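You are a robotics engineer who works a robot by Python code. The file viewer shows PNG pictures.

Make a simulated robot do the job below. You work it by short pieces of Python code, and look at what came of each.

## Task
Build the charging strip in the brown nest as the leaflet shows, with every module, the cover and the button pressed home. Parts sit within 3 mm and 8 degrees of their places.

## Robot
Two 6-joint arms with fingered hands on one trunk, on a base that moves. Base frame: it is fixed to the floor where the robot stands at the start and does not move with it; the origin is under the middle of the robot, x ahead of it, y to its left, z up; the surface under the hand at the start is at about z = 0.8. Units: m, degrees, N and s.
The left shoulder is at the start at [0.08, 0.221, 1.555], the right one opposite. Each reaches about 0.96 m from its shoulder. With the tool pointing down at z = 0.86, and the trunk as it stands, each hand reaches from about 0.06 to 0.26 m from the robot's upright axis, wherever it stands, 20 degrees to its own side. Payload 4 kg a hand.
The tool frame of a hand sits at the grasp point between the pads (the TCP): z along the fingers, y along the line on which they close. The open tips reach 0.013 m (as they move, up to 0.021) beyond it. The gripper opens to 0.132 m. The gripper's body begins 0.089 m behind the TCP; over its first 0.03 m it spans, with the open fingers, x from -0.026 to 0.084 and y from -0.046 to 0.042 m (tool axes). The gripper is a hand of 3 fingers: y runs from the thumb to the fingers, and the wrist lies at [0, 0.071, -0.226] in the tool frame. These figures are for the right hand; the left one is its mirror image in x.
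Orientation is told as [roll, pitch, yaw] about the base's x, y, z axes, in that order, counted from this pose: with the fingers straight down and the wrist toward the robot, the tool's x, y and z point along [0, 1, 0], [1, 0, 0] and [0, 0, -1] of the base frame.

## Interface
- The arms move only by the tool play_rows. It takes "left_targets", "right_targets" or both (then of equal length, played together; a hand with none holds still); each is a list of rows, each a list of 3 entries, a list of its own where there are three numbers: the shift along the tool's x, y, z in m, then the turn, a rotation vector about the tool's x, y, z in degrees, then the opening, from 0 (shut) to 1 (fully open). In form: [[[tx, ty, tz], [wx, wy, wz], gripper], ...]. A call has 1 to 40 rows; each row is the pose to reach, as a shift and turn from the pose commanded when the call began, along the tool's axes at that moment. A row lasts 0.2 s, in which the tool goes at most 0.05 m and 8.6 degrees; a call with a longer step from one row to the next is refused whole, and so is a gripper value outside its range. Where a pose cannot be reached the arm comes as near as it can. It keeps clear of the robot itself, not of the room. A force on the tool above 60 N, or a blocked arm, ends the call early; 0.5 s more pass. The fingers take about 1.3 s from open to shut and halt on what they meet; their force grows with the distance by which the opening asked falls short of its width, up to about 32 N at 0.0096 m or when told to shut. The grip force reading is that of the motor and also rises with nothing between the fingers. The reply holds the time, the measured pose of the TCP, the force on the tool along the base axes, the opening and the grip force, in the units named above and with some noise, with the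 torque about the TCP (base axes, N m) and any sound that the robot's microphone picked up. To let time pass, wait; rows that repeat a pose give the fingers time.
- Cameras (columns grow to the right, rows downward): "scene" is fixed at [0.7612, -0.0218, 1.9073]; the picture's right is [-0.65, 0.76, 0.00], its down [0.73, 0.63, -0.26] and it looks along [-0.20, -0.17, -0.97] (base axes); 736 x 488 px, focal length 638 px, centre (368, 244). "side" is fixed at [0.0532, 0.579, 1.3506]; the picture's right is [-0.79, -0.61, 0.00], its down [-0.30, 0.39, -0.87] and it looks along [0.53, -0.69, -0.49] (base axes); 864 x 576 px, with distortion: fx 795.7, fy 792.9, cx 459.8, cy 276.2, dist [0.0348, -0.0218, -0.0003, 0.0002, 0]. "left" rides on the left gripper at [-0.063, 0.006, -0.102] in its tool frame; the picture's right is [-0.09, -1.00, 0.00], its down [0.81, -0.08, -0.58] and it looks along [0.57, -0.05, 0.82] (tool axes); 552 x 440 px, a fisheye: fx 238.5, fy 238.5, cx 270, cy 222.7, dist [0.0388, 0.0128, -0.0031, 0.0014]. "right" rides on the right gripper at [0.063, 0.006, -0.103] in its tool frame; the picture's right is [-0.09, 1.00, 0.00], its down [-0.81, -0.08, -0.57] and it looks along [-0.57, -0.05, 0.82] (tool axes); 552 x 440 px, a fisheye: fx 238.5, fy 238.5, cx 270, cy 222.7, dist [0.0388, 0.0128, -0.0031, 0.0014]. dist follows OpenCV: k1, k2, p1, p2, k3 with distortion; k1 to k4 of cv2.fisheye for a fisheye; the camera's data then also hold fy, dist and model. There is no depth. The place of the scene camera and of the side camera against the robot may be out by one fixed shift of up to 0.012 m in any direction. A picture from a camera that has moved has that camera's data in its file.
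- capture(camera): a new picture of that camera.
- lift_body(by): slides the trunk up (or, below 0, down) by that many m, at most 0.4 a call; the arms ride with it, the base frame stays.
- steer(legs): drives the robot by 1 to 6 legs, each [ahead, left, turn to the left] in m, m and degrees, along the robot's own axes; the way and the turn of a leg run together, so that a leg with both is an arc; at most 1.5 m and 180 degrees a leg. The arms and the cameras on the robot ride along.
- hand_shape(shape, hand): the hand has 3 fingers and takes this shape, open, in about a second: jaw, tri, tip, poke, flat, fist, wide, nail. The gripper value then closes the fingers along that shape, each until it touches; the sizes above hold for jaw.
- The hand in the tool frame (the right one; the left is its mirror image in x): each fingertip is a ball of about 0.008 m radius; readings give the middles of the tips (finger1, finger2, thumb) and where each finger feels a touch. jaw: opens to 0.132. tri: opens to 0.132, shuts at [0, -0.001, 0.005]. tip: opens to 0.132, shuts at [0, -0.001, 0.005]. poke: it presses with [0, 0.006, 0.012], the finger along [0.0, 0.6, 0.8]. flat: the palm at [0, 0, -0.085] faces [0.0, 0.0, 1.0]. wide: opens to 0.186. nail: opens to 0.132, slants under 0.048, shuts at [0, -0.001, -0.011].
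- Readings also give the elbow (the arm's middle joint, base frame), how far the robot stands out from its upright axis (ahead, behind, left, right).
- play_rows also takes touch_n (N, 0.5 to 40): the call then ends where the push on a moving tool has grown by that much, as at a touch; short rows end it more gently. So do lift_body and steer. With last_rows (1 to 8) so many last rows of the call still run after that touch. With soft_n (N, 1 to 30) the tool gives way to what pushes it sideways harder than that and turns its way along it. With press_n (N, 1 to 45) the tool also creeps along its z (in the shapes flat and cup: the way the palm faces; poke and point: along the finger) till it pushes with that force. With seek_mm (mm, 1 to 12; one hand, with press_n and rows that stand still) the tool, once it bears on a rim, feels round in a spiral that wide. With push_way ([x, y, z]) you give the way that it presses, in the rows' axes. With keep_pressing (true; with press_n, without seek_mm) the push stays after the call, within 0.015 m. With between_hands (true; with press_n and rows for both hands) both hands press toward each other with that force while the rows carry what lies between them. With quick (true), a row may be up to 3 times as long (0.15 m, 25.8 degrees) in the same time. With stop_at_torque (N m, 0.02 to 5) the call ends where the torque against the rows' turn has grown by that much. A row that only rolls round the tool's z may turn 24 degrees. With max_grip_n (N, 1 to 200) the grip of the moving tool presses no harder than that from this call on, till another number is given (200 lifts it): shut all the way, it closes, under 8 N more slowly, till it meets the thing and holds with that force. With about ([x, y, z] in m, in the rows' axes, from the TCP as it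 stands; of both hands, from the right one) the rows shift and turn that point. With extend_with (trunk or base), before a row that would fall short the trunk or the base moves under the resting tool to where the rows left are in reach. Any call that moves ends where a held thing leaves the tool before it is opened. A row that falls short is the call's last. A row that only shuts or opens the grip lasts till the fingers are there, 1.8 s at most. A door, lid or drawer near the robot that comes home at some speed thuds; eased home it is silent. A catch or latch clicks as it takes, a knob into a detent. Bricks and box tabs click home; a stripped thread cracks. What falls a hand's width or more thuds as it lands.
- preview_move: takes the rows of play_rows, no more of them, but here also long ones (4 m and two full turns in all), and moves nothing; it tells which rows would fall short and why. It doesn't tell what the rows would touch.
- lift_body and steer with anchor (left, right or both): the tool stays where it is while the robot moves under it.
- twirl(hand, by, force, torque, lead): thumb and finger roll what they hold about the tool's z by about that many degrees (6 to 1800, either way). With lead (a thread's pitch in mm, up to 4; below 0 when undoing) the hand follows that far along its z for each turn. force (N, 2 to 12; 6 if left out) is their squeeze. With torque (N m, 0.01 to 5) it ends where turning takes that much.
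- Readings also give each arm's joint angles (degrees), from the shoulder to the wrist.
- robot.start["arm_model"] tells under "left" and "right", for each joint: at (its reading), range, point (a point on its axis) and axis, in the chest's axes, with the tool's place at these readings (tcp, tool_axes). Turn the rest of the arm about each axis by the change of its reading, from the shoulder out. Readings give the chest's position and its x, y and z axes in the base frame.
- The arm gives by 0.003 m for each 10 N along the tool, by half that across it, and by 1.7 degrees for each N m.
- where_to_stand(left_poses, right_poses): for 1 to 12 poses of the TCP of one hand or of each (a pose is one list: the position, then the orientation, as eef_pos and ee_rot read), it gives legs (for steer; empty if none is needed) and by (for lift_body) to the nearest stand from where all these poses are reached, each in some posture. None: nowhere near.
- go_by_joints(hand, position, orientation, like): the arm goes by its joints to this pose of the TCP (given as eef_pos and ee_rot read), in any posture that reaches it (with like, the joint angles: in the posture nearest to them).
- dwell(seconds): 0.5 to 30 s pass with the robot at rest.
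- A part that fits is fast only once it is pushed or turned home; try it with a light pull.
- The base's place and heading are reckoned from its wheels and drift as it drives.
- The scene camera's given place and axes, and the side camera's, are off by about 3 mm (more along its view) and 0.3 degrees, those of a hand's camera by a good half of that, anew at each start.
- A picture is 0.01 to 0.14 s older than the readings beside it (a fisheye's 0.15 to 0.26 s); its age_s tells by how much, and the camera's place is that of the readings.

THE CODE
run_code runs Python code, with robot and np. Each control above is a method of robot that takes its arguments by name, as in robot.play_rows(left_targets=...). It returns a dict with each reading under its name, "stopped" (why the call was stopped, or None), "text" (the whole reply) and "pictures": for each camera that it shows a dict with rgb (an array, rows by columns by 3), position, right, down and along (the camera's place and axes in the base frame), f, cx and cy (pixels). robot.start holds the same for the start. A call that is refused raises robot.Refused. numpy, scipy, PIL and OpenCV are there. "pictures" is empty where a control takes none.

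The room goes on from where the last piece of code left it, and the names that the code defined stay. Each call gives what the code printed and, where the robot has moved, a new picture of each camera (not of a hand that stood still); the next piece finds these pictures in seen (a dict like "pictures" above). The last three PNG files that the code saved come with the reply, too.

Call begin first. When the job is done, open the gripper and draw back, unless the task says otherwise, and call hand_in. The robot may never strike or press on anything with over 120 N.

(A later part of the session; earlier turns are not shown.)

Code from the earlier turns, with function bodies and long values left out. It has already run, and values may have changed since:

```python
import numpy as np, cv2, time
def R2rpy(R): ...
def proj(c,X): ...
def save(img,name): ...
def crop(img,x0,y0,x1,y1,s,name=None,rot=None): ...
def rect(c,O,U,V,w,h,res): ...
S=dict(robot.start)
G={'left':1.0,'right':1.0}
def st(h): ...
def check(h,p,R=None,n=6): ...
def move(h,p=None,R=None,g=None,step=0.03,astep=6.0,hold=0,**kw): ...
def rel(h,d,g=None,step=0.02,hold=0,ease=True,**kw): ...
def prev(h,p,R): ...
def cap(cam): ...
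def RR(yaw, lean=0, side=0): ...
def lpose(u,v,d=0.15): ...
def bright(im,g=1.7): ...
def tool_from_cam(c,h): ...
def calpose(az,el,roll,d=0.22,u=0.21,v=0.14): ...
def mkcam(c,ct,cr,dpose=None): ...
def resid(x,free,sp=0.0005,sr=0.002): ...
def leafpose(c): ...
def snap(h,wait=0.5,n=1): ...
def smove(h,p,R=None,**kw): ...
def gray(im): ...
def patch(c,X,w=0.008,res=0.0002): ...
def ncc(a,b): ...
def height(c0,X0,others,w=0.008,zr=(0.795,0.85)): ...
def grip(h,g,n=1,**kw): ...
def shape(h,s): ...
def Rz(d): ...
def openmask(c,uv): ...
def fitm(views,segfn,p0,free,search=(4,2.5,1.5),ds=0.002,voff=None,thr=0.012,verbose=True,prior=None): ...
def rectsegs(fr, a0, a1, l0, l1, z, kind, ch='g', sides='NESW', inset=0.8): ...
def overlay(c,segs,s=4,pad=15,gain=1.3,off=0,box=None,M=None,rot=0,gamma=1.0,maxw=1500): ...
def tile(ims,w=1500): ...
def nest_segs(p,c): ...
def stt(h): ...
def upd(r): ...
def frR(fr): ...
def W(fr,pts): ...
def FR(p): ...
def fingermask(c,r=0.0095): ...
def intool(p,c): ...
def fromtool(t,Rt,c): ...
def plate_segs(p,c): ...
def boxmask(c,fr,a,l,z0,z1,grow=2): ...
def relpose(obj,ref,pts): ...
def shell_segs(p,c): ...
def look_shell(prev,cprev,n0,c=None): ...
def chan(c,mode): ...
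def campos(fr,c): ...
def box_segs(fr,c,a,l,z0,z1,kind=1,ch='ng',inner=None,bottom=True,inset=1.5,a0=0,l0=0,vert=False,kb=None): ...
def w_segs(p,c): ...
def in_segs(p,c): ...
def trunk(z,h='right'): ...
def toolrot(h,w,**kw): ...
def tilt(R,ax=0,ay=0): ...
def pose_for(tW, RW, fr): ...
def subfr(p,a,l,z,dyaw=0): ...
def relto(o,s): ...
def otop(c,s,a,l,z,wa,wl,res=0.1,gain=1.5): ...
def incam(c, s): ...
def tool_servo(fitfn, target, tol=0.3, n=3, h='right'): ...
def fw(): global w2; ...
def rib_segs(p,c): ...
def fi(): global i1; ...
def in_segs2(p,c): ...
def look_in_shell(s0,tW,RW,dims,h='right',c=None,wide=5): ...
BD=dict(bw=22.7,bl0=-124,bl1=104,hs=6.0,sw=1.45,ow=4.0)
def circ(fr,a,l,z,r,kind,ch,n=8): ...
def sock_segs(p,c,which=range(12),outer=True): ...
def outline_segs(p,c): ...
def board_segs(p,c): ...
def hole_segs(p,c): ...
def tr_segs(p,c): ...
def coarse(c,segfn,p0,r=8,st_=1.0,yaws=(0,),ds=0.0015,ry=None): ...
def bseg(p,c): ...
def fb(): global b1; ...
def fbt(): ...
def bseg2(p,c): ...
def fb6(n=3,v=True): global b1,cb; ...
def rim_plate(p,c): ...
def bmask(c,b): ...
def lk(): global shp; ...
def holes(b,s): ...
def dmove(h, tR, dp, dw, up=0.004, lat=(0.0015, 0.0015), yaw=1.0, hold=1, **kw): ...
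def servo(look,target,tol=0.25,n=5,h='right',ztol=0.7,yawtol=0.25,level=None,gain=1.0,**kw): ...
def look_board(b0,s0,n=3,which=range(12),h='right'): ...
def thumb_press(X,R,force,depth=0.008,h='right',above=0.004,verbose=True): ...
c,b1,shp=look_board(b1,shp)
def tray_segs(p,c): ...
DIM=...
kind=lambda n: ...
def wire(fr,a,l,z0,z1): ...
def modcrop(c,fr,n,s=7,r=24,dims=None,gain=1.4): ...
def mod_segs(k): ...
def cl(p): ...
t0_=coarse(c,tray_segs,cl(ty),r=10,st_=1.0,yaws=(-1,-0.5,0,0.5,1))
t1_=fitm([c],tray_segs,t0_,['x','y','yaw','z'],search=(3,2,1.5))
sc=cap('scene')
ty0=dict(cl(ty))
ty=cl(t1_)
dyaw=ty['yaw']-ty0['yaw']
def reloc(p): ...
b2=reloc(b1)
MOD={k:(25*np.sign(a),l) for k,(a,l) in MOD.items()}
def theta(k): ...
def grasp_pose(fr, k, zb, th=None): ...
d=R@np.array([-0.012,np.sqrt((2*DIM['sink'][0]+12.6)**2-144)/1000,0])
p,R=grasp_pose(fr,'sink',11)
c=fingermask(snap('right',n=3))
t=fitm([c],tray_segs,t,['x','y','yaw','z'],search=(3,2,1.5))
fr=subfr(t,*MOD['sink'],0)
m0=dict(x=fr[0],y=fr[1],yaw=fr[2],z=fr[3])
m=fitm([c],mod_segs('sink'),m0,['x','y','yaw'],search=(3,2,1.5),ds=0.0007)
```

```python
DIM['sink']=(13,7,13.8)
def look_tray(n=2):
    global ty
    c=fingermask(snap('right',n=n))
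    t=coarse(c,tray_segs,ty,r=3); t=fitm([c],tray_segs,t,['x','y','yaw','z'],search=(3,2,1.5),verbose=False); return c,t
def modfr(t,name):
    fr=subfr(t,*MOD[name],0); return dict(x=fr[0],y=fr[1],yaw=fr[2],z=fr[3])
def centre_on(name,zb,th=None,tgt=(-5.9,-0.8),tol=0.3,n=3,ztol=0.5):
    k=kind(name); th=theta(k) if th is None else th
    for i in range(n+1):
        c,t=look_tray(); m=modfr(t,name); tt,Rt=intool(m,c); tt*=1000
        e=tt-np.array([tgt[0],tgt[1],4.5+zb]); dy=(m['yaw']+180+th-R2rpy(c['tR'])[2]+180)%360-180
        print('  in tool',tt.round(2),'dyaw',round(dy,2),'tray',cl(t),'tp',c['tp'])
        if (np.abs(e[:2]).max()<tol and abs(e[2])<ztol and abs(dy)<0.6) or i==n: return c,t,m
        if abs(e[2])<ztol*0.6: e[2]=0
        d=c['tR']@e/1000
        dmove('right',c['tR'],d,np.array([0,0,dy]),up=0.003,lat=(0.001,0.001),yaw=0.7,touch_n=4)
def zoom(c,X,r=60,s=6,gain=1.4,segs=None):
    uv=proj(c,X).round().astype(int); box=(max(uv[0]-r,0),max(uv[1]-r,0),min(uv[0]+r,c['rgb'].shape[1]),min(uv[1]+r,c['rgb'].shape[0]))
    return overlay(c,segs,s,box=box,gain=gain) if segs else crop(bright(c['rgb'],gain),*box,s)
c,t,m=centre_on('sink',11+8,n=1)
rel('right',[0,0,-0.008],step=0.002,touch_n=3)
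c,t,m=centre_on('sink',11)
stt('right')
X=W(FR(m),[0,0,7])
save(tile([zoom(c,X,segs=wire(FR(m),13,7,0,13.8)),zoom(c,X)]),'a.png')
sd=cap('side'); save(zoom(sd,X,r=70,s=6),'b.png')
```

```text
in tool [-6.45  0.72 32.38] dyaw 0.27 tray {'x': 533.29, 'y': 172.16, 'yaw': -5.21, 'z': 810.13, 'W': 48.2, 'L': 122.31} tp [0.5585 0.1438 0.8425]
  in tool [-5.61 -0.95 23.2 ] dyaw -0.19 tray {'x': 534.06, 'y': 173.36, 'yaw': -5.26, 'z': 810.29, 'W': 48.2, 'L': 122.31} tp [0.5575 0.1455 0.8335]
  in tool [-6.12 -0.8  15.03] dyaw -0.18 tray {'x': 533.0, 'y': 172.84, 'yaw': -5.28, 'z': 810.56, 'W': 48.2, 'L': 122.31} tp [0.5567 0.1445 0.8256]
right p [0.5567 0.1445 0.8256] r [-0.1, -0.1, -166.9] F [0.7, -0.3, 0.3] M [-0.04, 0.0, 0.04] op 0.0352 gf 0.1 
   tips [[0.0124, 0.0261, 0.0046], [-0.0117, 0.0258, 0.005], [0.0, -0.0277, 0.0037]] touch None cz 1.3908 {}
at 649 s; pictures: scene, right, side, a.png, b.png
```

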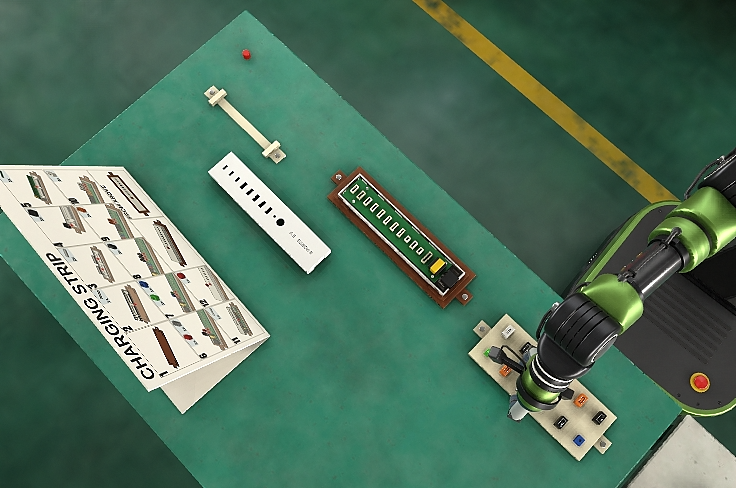

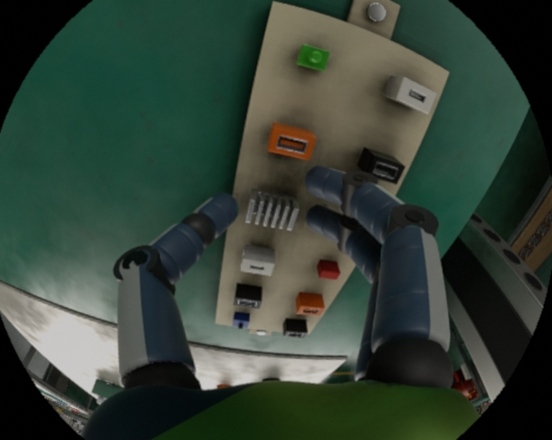

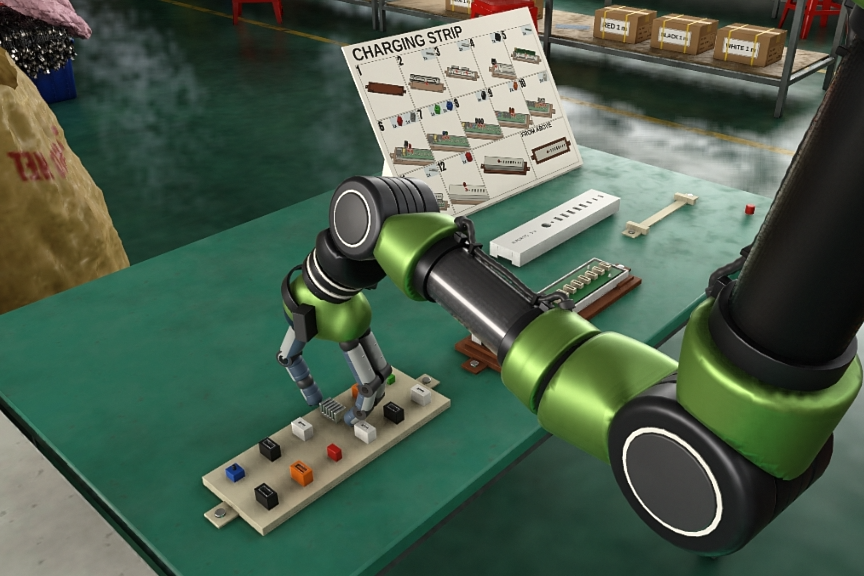

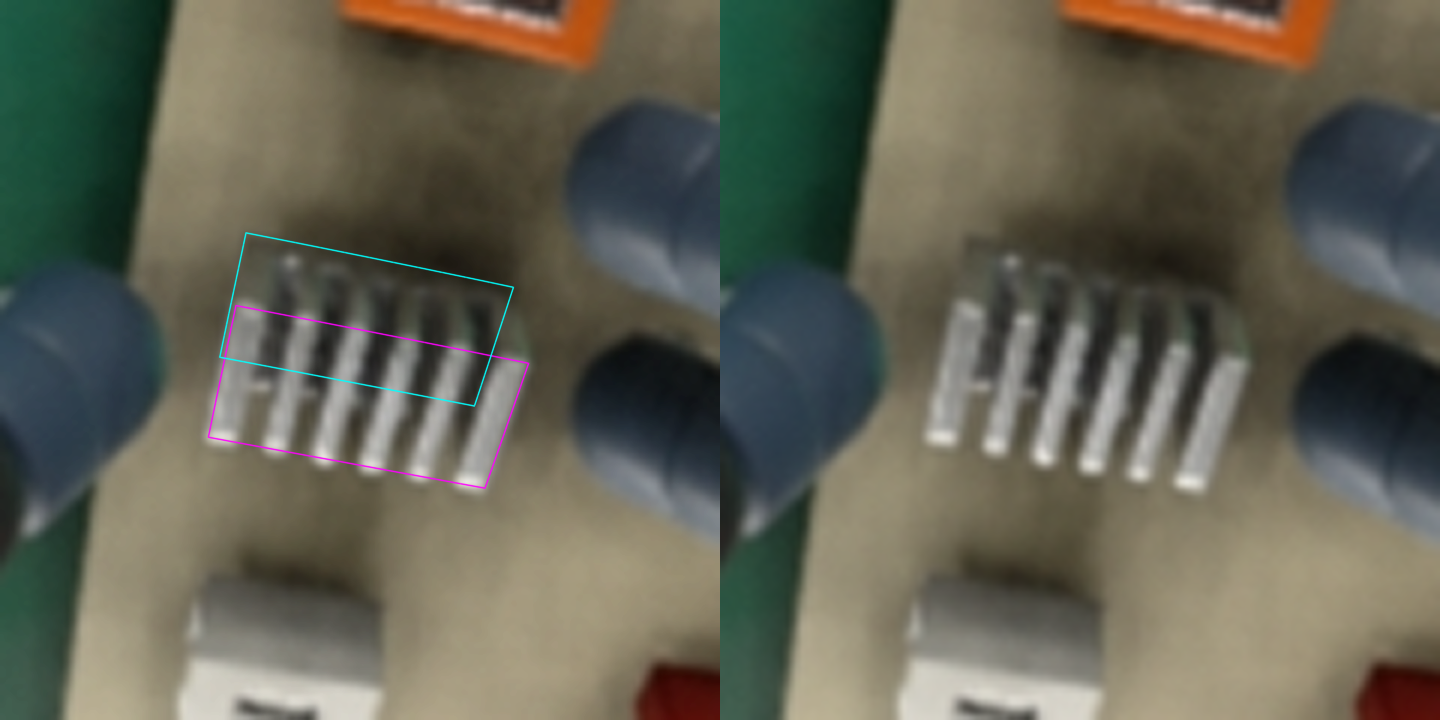

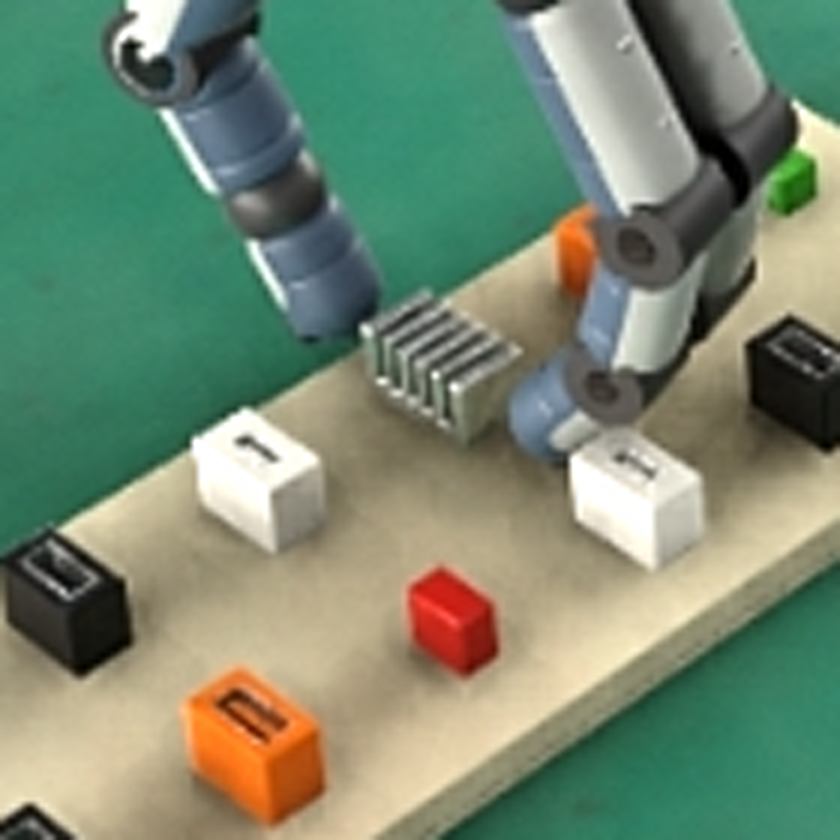

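```python
DIM['sink']=(13,7,14)
c_pre,t_pre,m_pre=c,t,m
grip('right',0.0,max_grip_n=5); stt('right')
c,t=look_tray(3); m=modfr(t,'sink'); print(intool(m,c)[0]*1000); stt('right')
X=W(FR(m),[0,0,7])
save(tile([zoom(c,X,segs=wire(FR(m),13,7,0,14)),zoom(c,X)]),'a.png')
sd=cap('side'); save(zoom(sd,X,r=70,s=6),'b.png')
```

```text
right p [0.5567 0.1445 0.8255] r [-0.1, -0.1, -166.9] F [0.05, -0.07, 0.19] M [-0.04, 0.01, 0.01] op 0.0162 gf 4.9 
   tips [[0.0125, 0.0072, 0.0058], [-0.0124, 0.0189, 0.0052], [0.0003, -0.0209, 0.0035]] touch [None, None, [-0.0026, -0.0131, 0.004]] cz 1.3908 {}
[-6.1535 -0.613  15.1039]
right p [0.557  0.1445 0.8257] r [-0.1, -0.1, -166.9] F [0.5, 0.1, 0.9] M [-0.01, 0.0, 0.02] op 0.0154 gf 4.8 
   tips [[0.013, 0.003, 0.0038], [-0.0124, 0.0189, 0.0052], [-0.0005, -0.019, 0.0044]] touch None cz 1.3908 {}
at 651 s; pictures: scene, right, side, a.png, b.png
```

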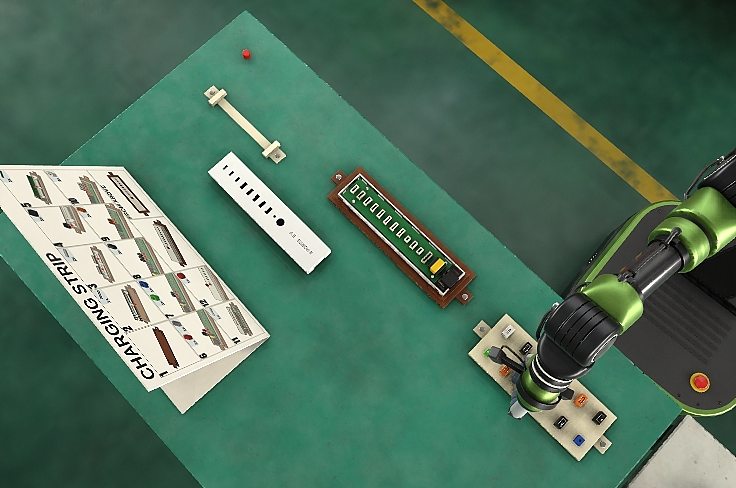

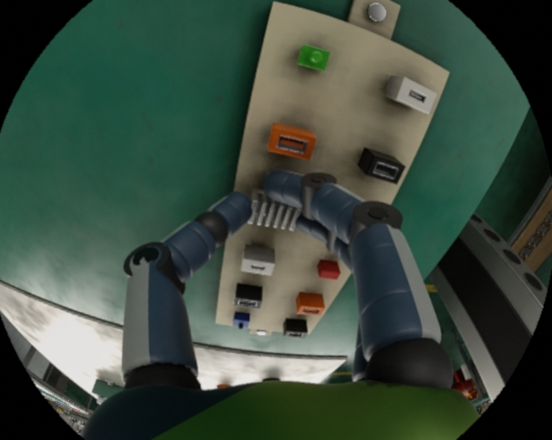

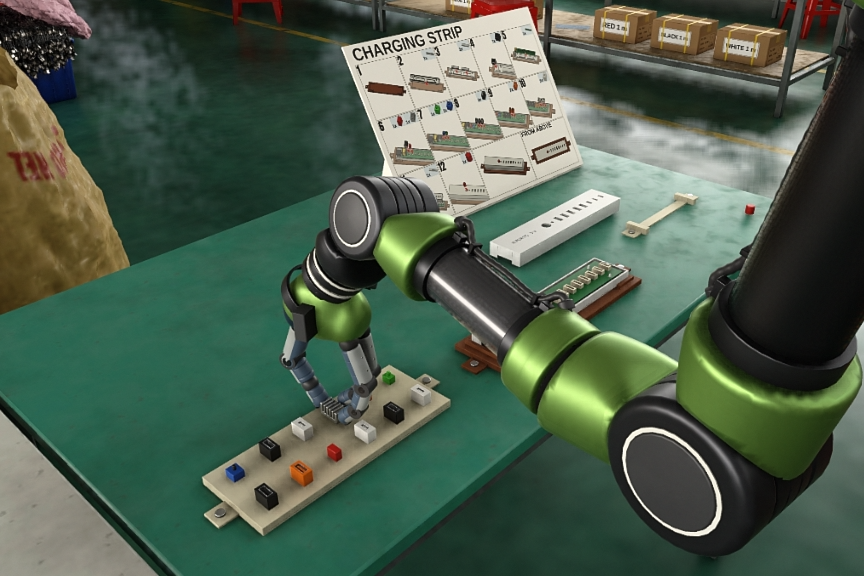

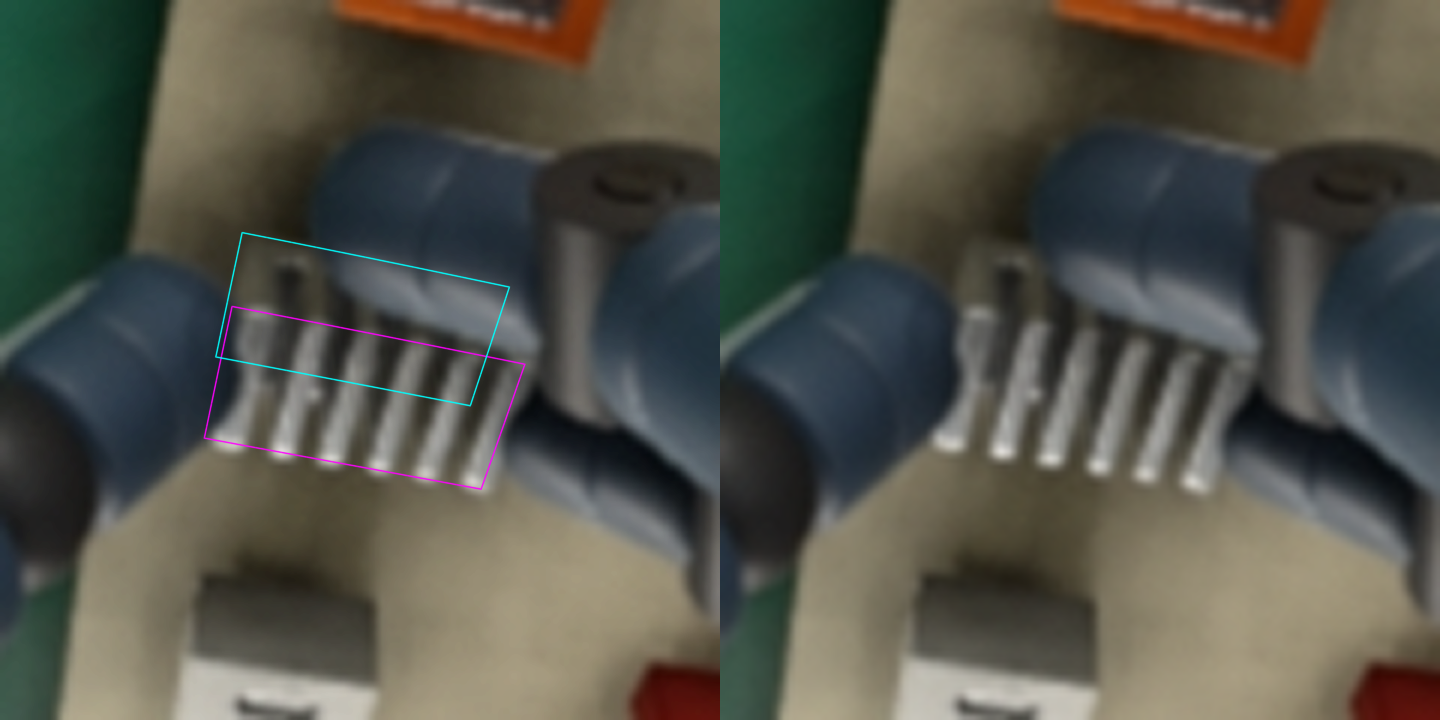

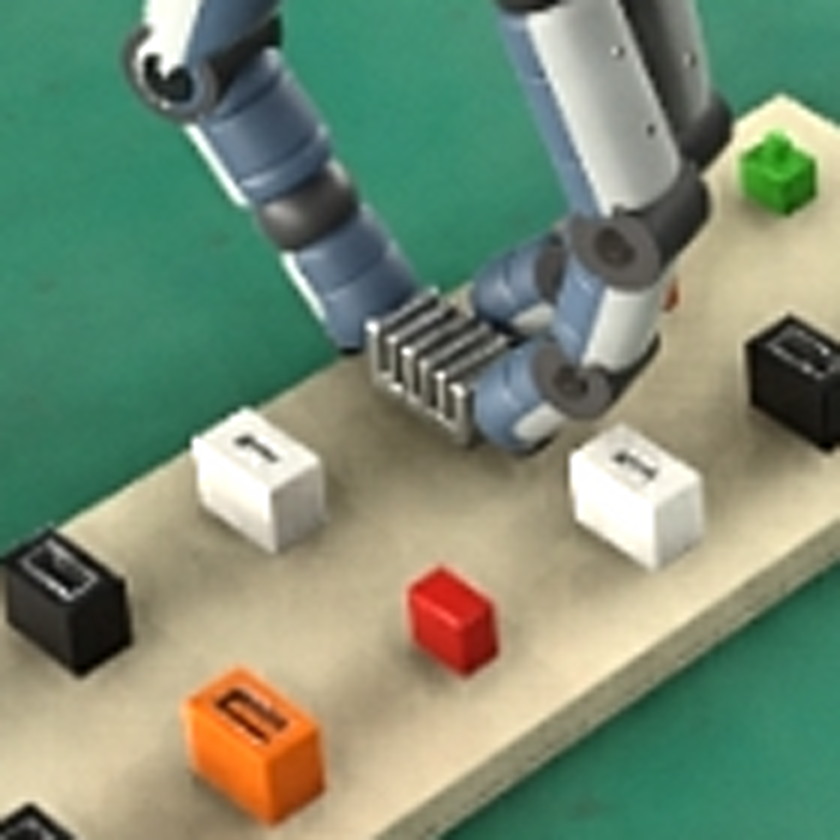

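```python
grip('right',0.24,n=1,max_grip_n=10); stt('right')
for g in (0.20,0.17,0.145):
    grip('right',g,n=2); upd(robot.dwell(seconds=0.7)); print(g); stt('right')
c,t=look_tray(3); m=modfr(t,'sink'); print(intool(m,c)[0]*1000); stt('right')
X=W(FR(m),[0,0,7])
save(tile([zoom(c,X,segs=wire(FR(m),13,7,0,14)),zoom(c,X)]),'a.png')
```

```text
right p [0.5566 0.1445 0.8256] r [-0.1, -0.1, -166.9] F [0.46, -0.02, 0.01] M [-0.01, 0.01, 0.0] op 0.0315 gf 0.0 
   tips [[0.0118, 0.0226, 0.0045], [-0.0119, 0.0238, 0.0062], [-0.0003, -0.0255, 0.0039]] touch None cz 1.3908 {}
0.2
right p [0.5567 0.1445 0.8256] r [-0.1, -0.1, -166.9] F [-0.46, -0.31, -0.12] M [-0.01, 0.03, 0.01] op 0.026 gf 0.2 
   tips [[0.0121, 0.0228, 0.0055], [-0.0118, 0.0211, 0.0048], [0.0004, -0.0218, 0.0041]] touch None cz 1.3908 {}
0.17
right p [0.5568 0.1445 0.8258] r [-0.1, -0.1, -166.9] F [0.64, -0.24, 0.51] M [0.0, 0.04, 0.01] op 0.0221 gf 0.7 
   tips [[0.0117, 0.0174, 0.0055], [-0.0128, 0.0201, 0.0047], [-0.0007, -0.0192, 0.0042]] touch [None, [-0.0089, 0.0129, 0.0041], [-0.0023, -0.0125, 0.004]] cz 1.3908 {}
0.145
right p [0.5569 0.1445 0.8258] r [-0.1, -0.1, -166.9] F [1.39, -0.18, 0.73] M [0.0, 0.02, -0.02] op 0.0208 gf 4.9 
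   tips [[0.0127, 0.0143, 0.0038], [-0.0116, 0.0185, 0.0051], [-0.0005, -0.0194, 0.0045]] touch [None, [-0.0098, 0.0122, 0.005], [-0.0018, -0.012, 0.0033]] cz 1.3908 {}
[-6.2158 -0.4924 15.1085]
right p [0.5571 0.1445 0.8257] r [-0.1, -0.1, -166.9] F [1.9, -0.8, 0.2] M [0.03, 0.0, -0.02] op 0.0197 gf 3.6 
   tips [[0.0127, 0.0143, 0.0038], [-0.0116, 0.0185, 0.0051], [-0.0003, -0.0185, 0.0044]] touch None cz 1.3908 {}
at 658 s; pictures: scene, right, side, a.png
```

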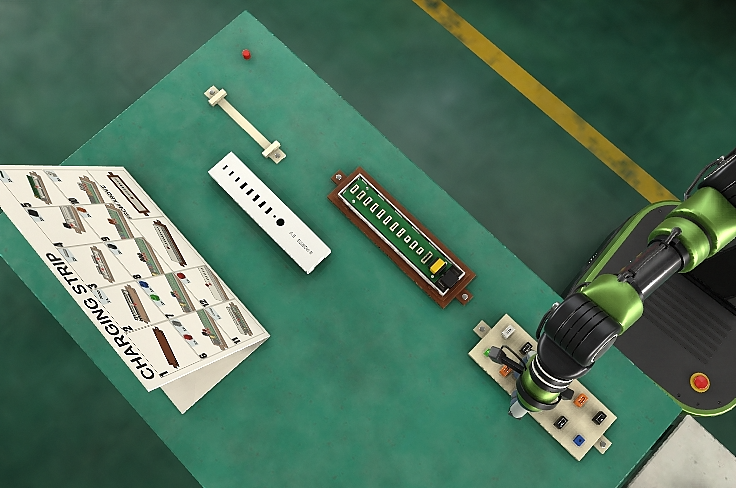

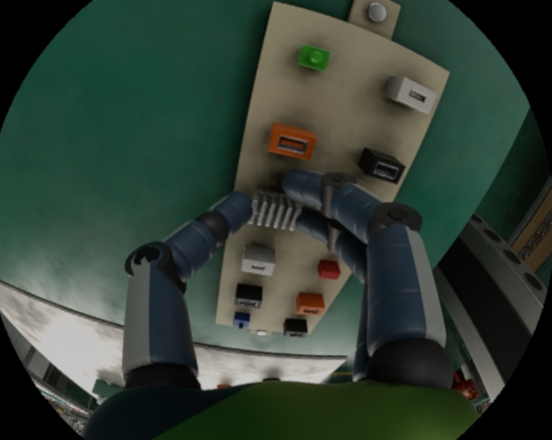

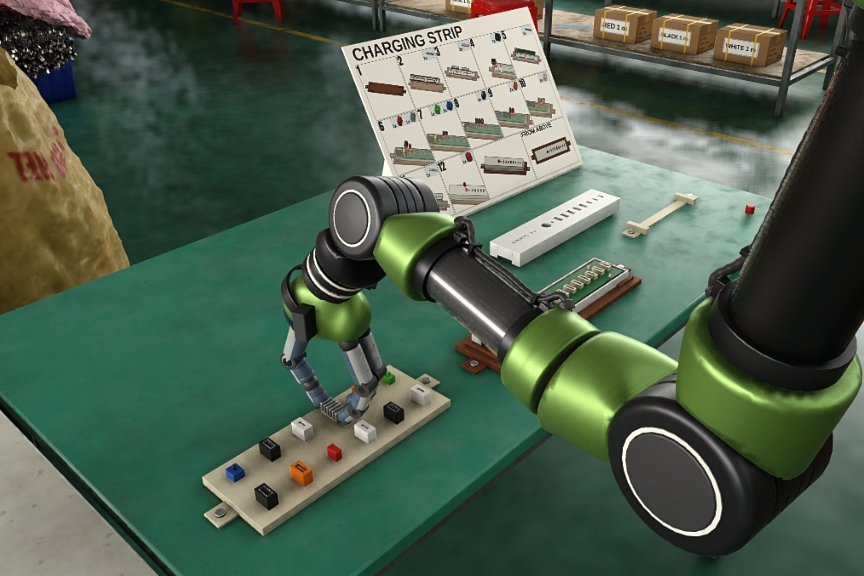

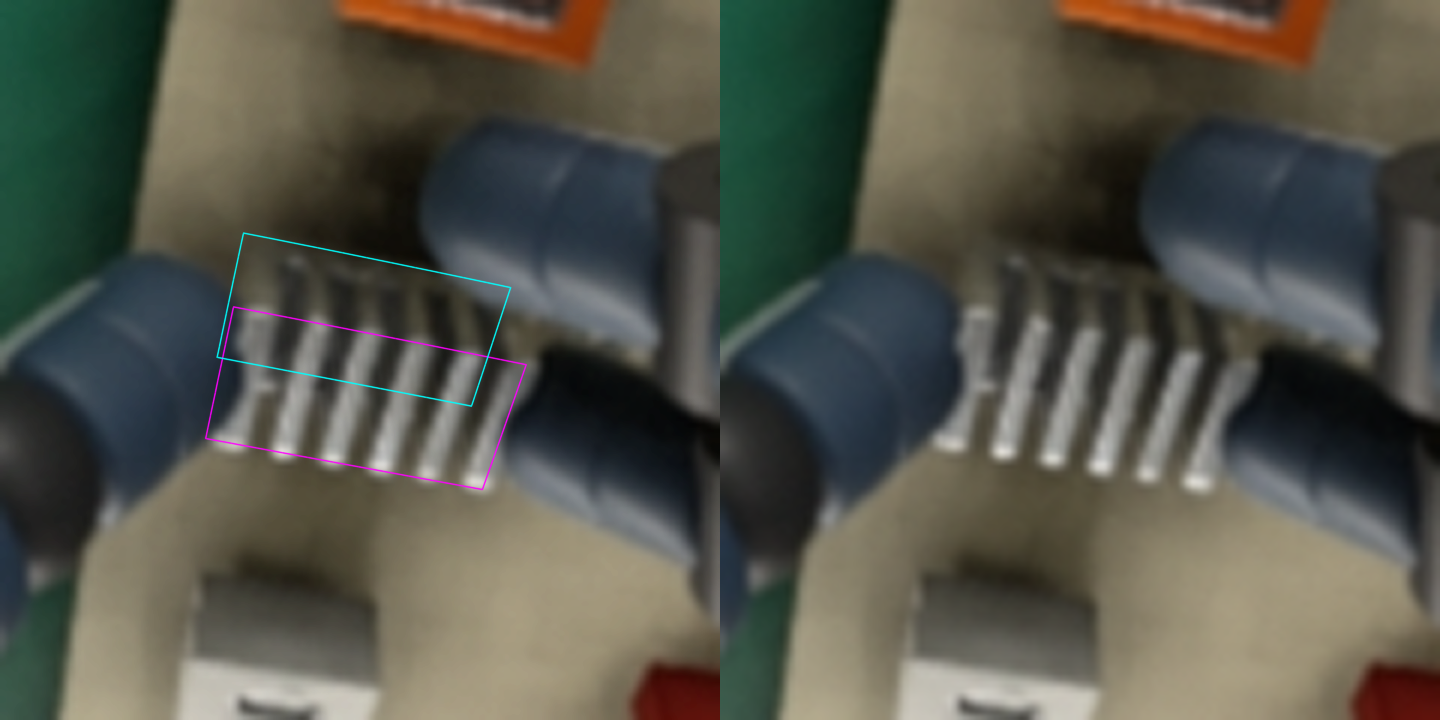

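```python
rel('right',[0.0012,0,0],hold=1); grip('right',0.12,n=2); upd(robot.dwell(seconds=0.7)); stt('right')
c_g,t_g=look_tray(3); print(intool(modfr(t_g,'sink'),c_g)[0]*1000)
rel('right',[0,0,0.012],step=0.0015,ease=False,hold=1); stt('right')
c,t=look_tray(3); stt('right')
tW,RW=intool(modfr(t_g,'sink'),c_g); m=fromtool(tW,RW,c)
X=W(FR(m),[0,0,7])
save(tile([zoom(c_g,W(FR(modfr(t_g,'sink')),[0,0,7]),segs=wire(FR(modfr(t_g,'sink')),13,7,0,14)),zoom(c,X,segs=wire(FR(m),13,7,0,14))]),'a.png')
sd=cap('side'); save(zoom(sd,X,r=60,s=8),'b.png')
```

```text
right p [0.5588 0.1454 0.8261] r [-0.1, -0.1, -166.9] F [1.75, -0.01, 1.12] M [0.05, 0.01, -0.02] op 0.0177 gf 7.4 
   tips [[0.0117, 0.0106, 0.0029], [-0.0114, 0.0196, 0.0051], [-0.0001, -0.0171, 0.004]] touch [None, [-0.0101, 0.0136, 0.0055], [-0.0014, -0.0115, 0.0044]] cz 1.3908 {}
[-6.2874  0.0544 15.1323]
right p [0.5583 0.1451 0.837 ] r [-0.1, -0.1, -166.9] F [-0.1, 0.0, -0.1] M [0.01, -0.03, 0.0] op 0.0185 gf 4.1 
   tips [[0.0132, 0.013, 0.0038], [-0.0114, 0.0196, 0.0051], [0.0003, -0.0177, 0.0033]] touch [None, [-0.0102, 0.013, 0.0053], [-0.0016, -0.0106, 0.0037]] cz 1.3908 {}
right p [0.5583 0.1451 0.8371] r [-0.1, -0.1, -166.9] F [0.6, -0.4, 0.4] M [-0.03, 0.0, 0.0] op 0.0185 gf 3.8 
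   tips [[0.0132, 0.013, 0.0038], [-0.0114, 0.0196, 0.0051], [0.0003, -0.0177, 0.0033]] touch None cz 1.3908 {}
at 664 s; pictures: scene, right, side, a.png, b.png
```

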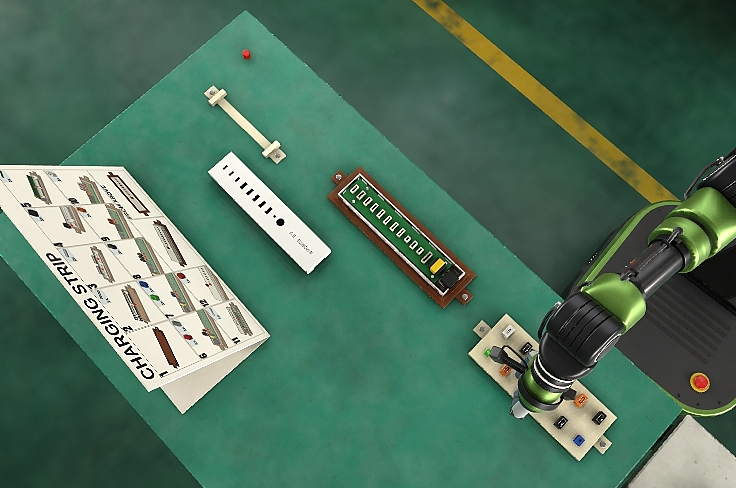

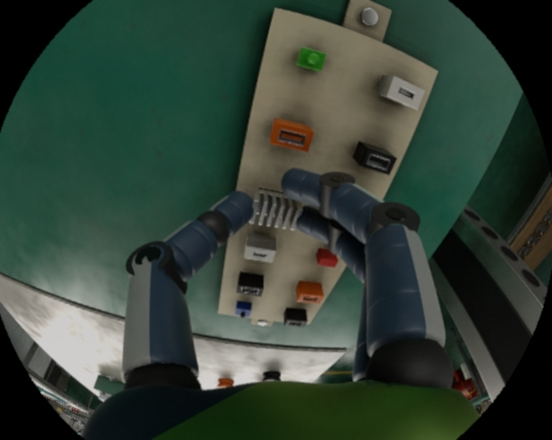

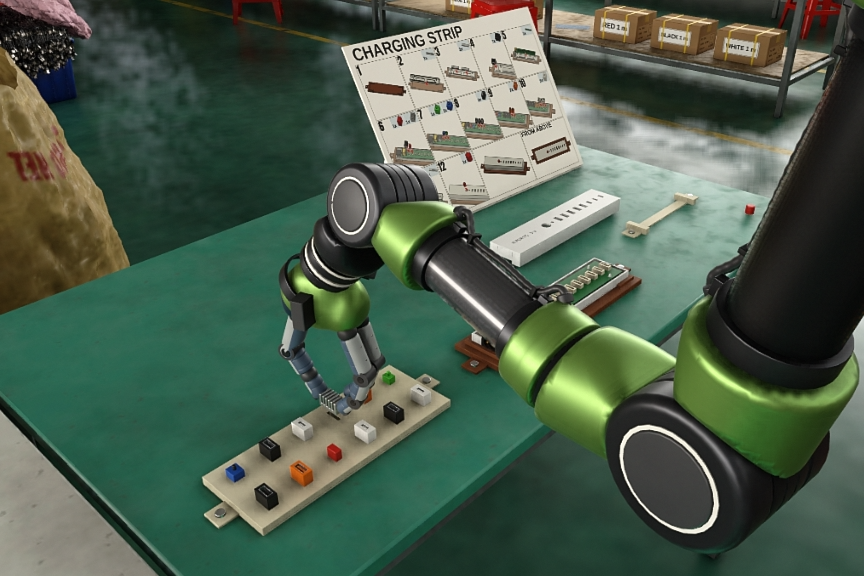

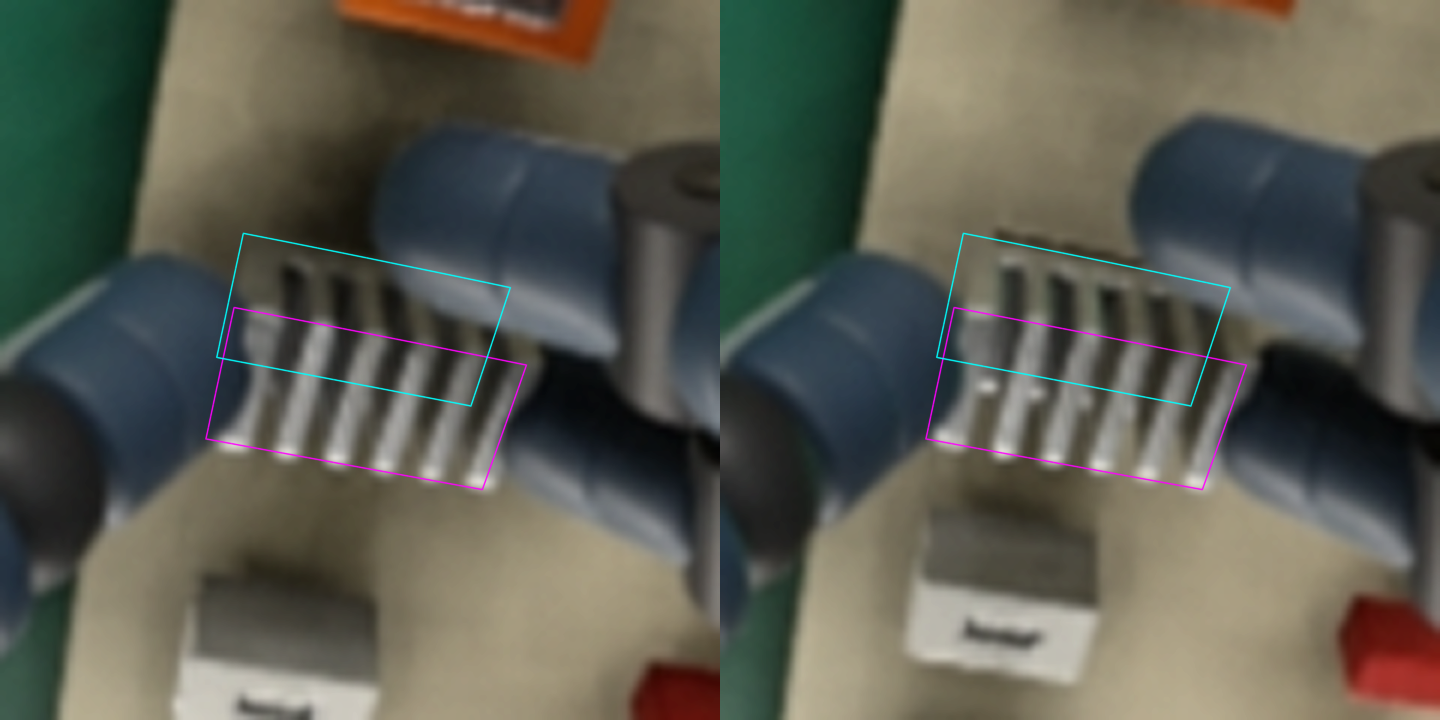

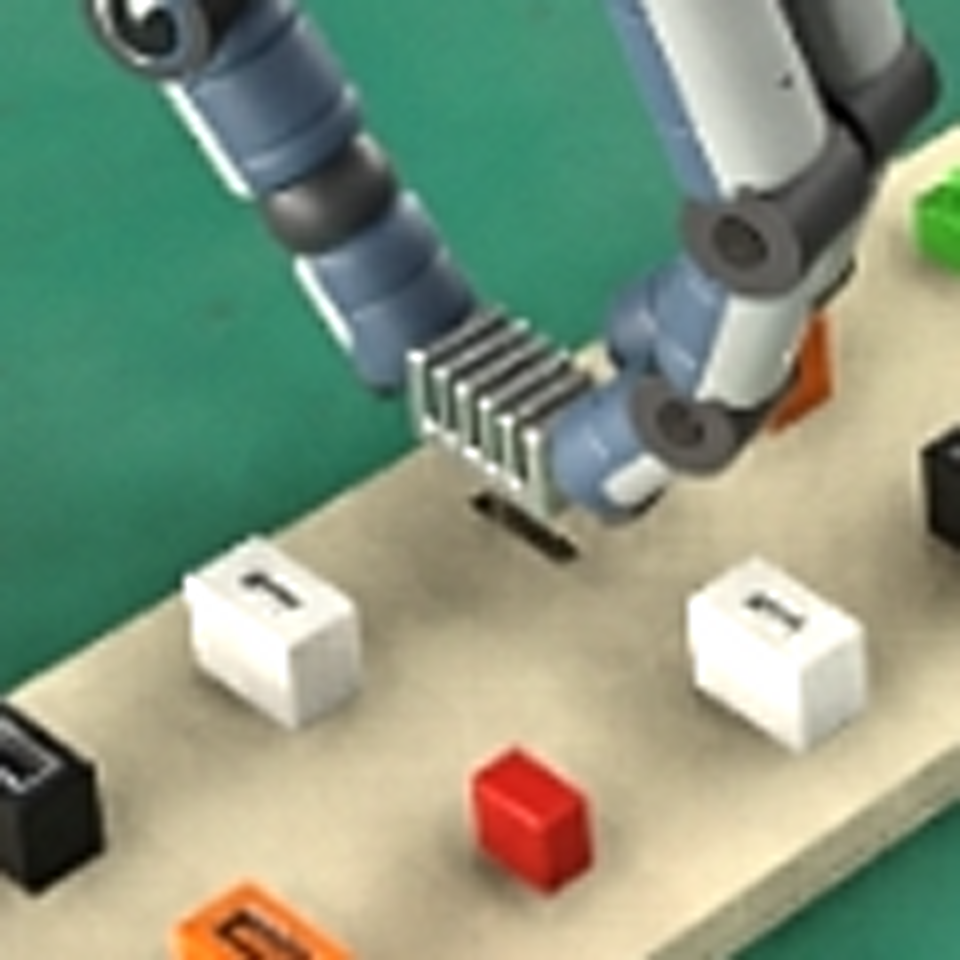

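```python
print(G)
from PIL import Image,ImageDraw
def topview(c,m,z,wa=36,wl=24,res=0.05,gain=1.5,a=None,l=None):
    fr=FR(m); R=frR(fr); O=W(fr,[wa/2,-wl/2,z])   # picture: right = -a, down = +l (as the hand camera sees it)
    im=bright(rect(c,O,-R[:,0],R[:,1],wa/1000,wl/1000,res/1000),gain).astype(np.uint8)
    im=np.ascontiguousarray(im)
    P=lambda A,L:(int(round((wa/2-A)/res)),int(round((L+wl/2)/res)))
    cv2.line(im,P(0,-wl/2),P(0,wl/2),(0,255,255),1); cv2.line(im,P(-wa/2,0),P(wa/2,0),(0,255,255),1)
    if a: cv2.rectangle(im,P(a,-l),P(-a,l),(255,0,255),1)
    return im
save(tile([topview(c_pre,m_pre,14,a=13,l=7),topview(c,m,14,a=13,l=7)]),'a.png')
```

```text
{'left': 1.0, 'right': 0.12}
at 664 s; pictures: a.png
```

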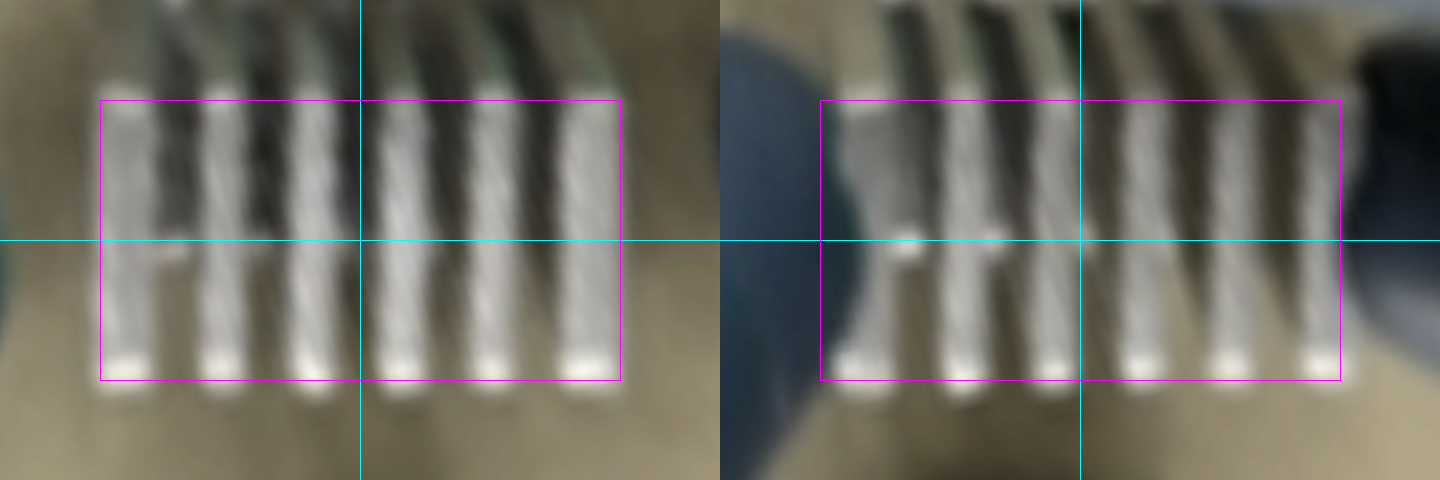

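```python
def adj(m,da=0,dl=0,dz=0,dyaw=0):
    o=W(FR(m),[da,dl,dz])*1000; return {**m,'x':o[0],'y':o[1],'z':o[2],'yaw':m['yaw']+dyaw}
tW,RW=intool(adj(m,-1.1,-0.05,0,0.6),c); print(tW*1000)
HS=BD['hs']
def sock(b,i,dz=0):
    o=W(FR(b),[0,BD['l%d'%i],HS+dz])*1000; return dict(x=o[0],y=o[1],z=o[2],yaw=b['yaw'])
rel('right',[0,0,0.04],step=0.012)
p,R=pose_for(tW,RW,FR(sock(b2,0,20)))
print(p,R2rpy(R),check('right',p,R))
smove('right',np.r_[p[:2],0.88],R,step=0.03); smove('right',p,R,step=0.006,hold=1); stt('right')
c=fingermask(snap('right',n=3)); m=fromtool(tW,RW,c); c['mask']|=boxmask(c,FR(m),13,7,0,14)
f=lambda p,c: sock_segs(p,c,range(1,12))
b=coarse(c,f,b2,r=6,yaws=(-0.5,0,0.5)); b=fitm([c],f,b,['x','y','yaw','z','ta'],search=(2,1.5,1),ds=0.001)
print(relto(m,sock(b,0)))
save(overlay(c,sock_segs(b,c)+wire(FR(m),13,7,0,14),4,box=(150,0,450,300)),'a.png')
save(topview(c,m,14,a=13,l=7),'b.png')
```

```text
[-6.5847  1.1146 15.1365]
[ 0.49   -0.1184  0.8621] [  -0.0919   -0.2029 -167.7401] (array([ 45. ,  16.8,   0. ,  87.5,  33.4, -82.3, 123.7]), 4.729460077420106e-13)
right p [ 0.4905 -0.1192  0.8621] r [-0.1, -0.1, -167.8] F [0.1, 0.2, -0.6] M [0.02, 0.02, -0.05] op 0.0178 gf 2.9 
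   tips [[0.0132, 0.013, 0.0038], [-0.0119, 0.0201, 0.0064], [0.0003, -0.0177, 0.0033]] touch [None, [-0.0108, 0.0137, 0.0051], [-0.0018, -0.0114, 0.0049]] cz 1.39 {}
{'x': 482.95, 'y': -174.37, 'yaw': -5.17, 'z': 822.2, 'ta': -0.21} n [237] med 0.14 
(array([-0.5163, -2.4406, 19.3743]), array([ 0.0143, -0.0591, -0.4045]))
at 671 s; pictures: scene, right, side, a.png, b.png
```

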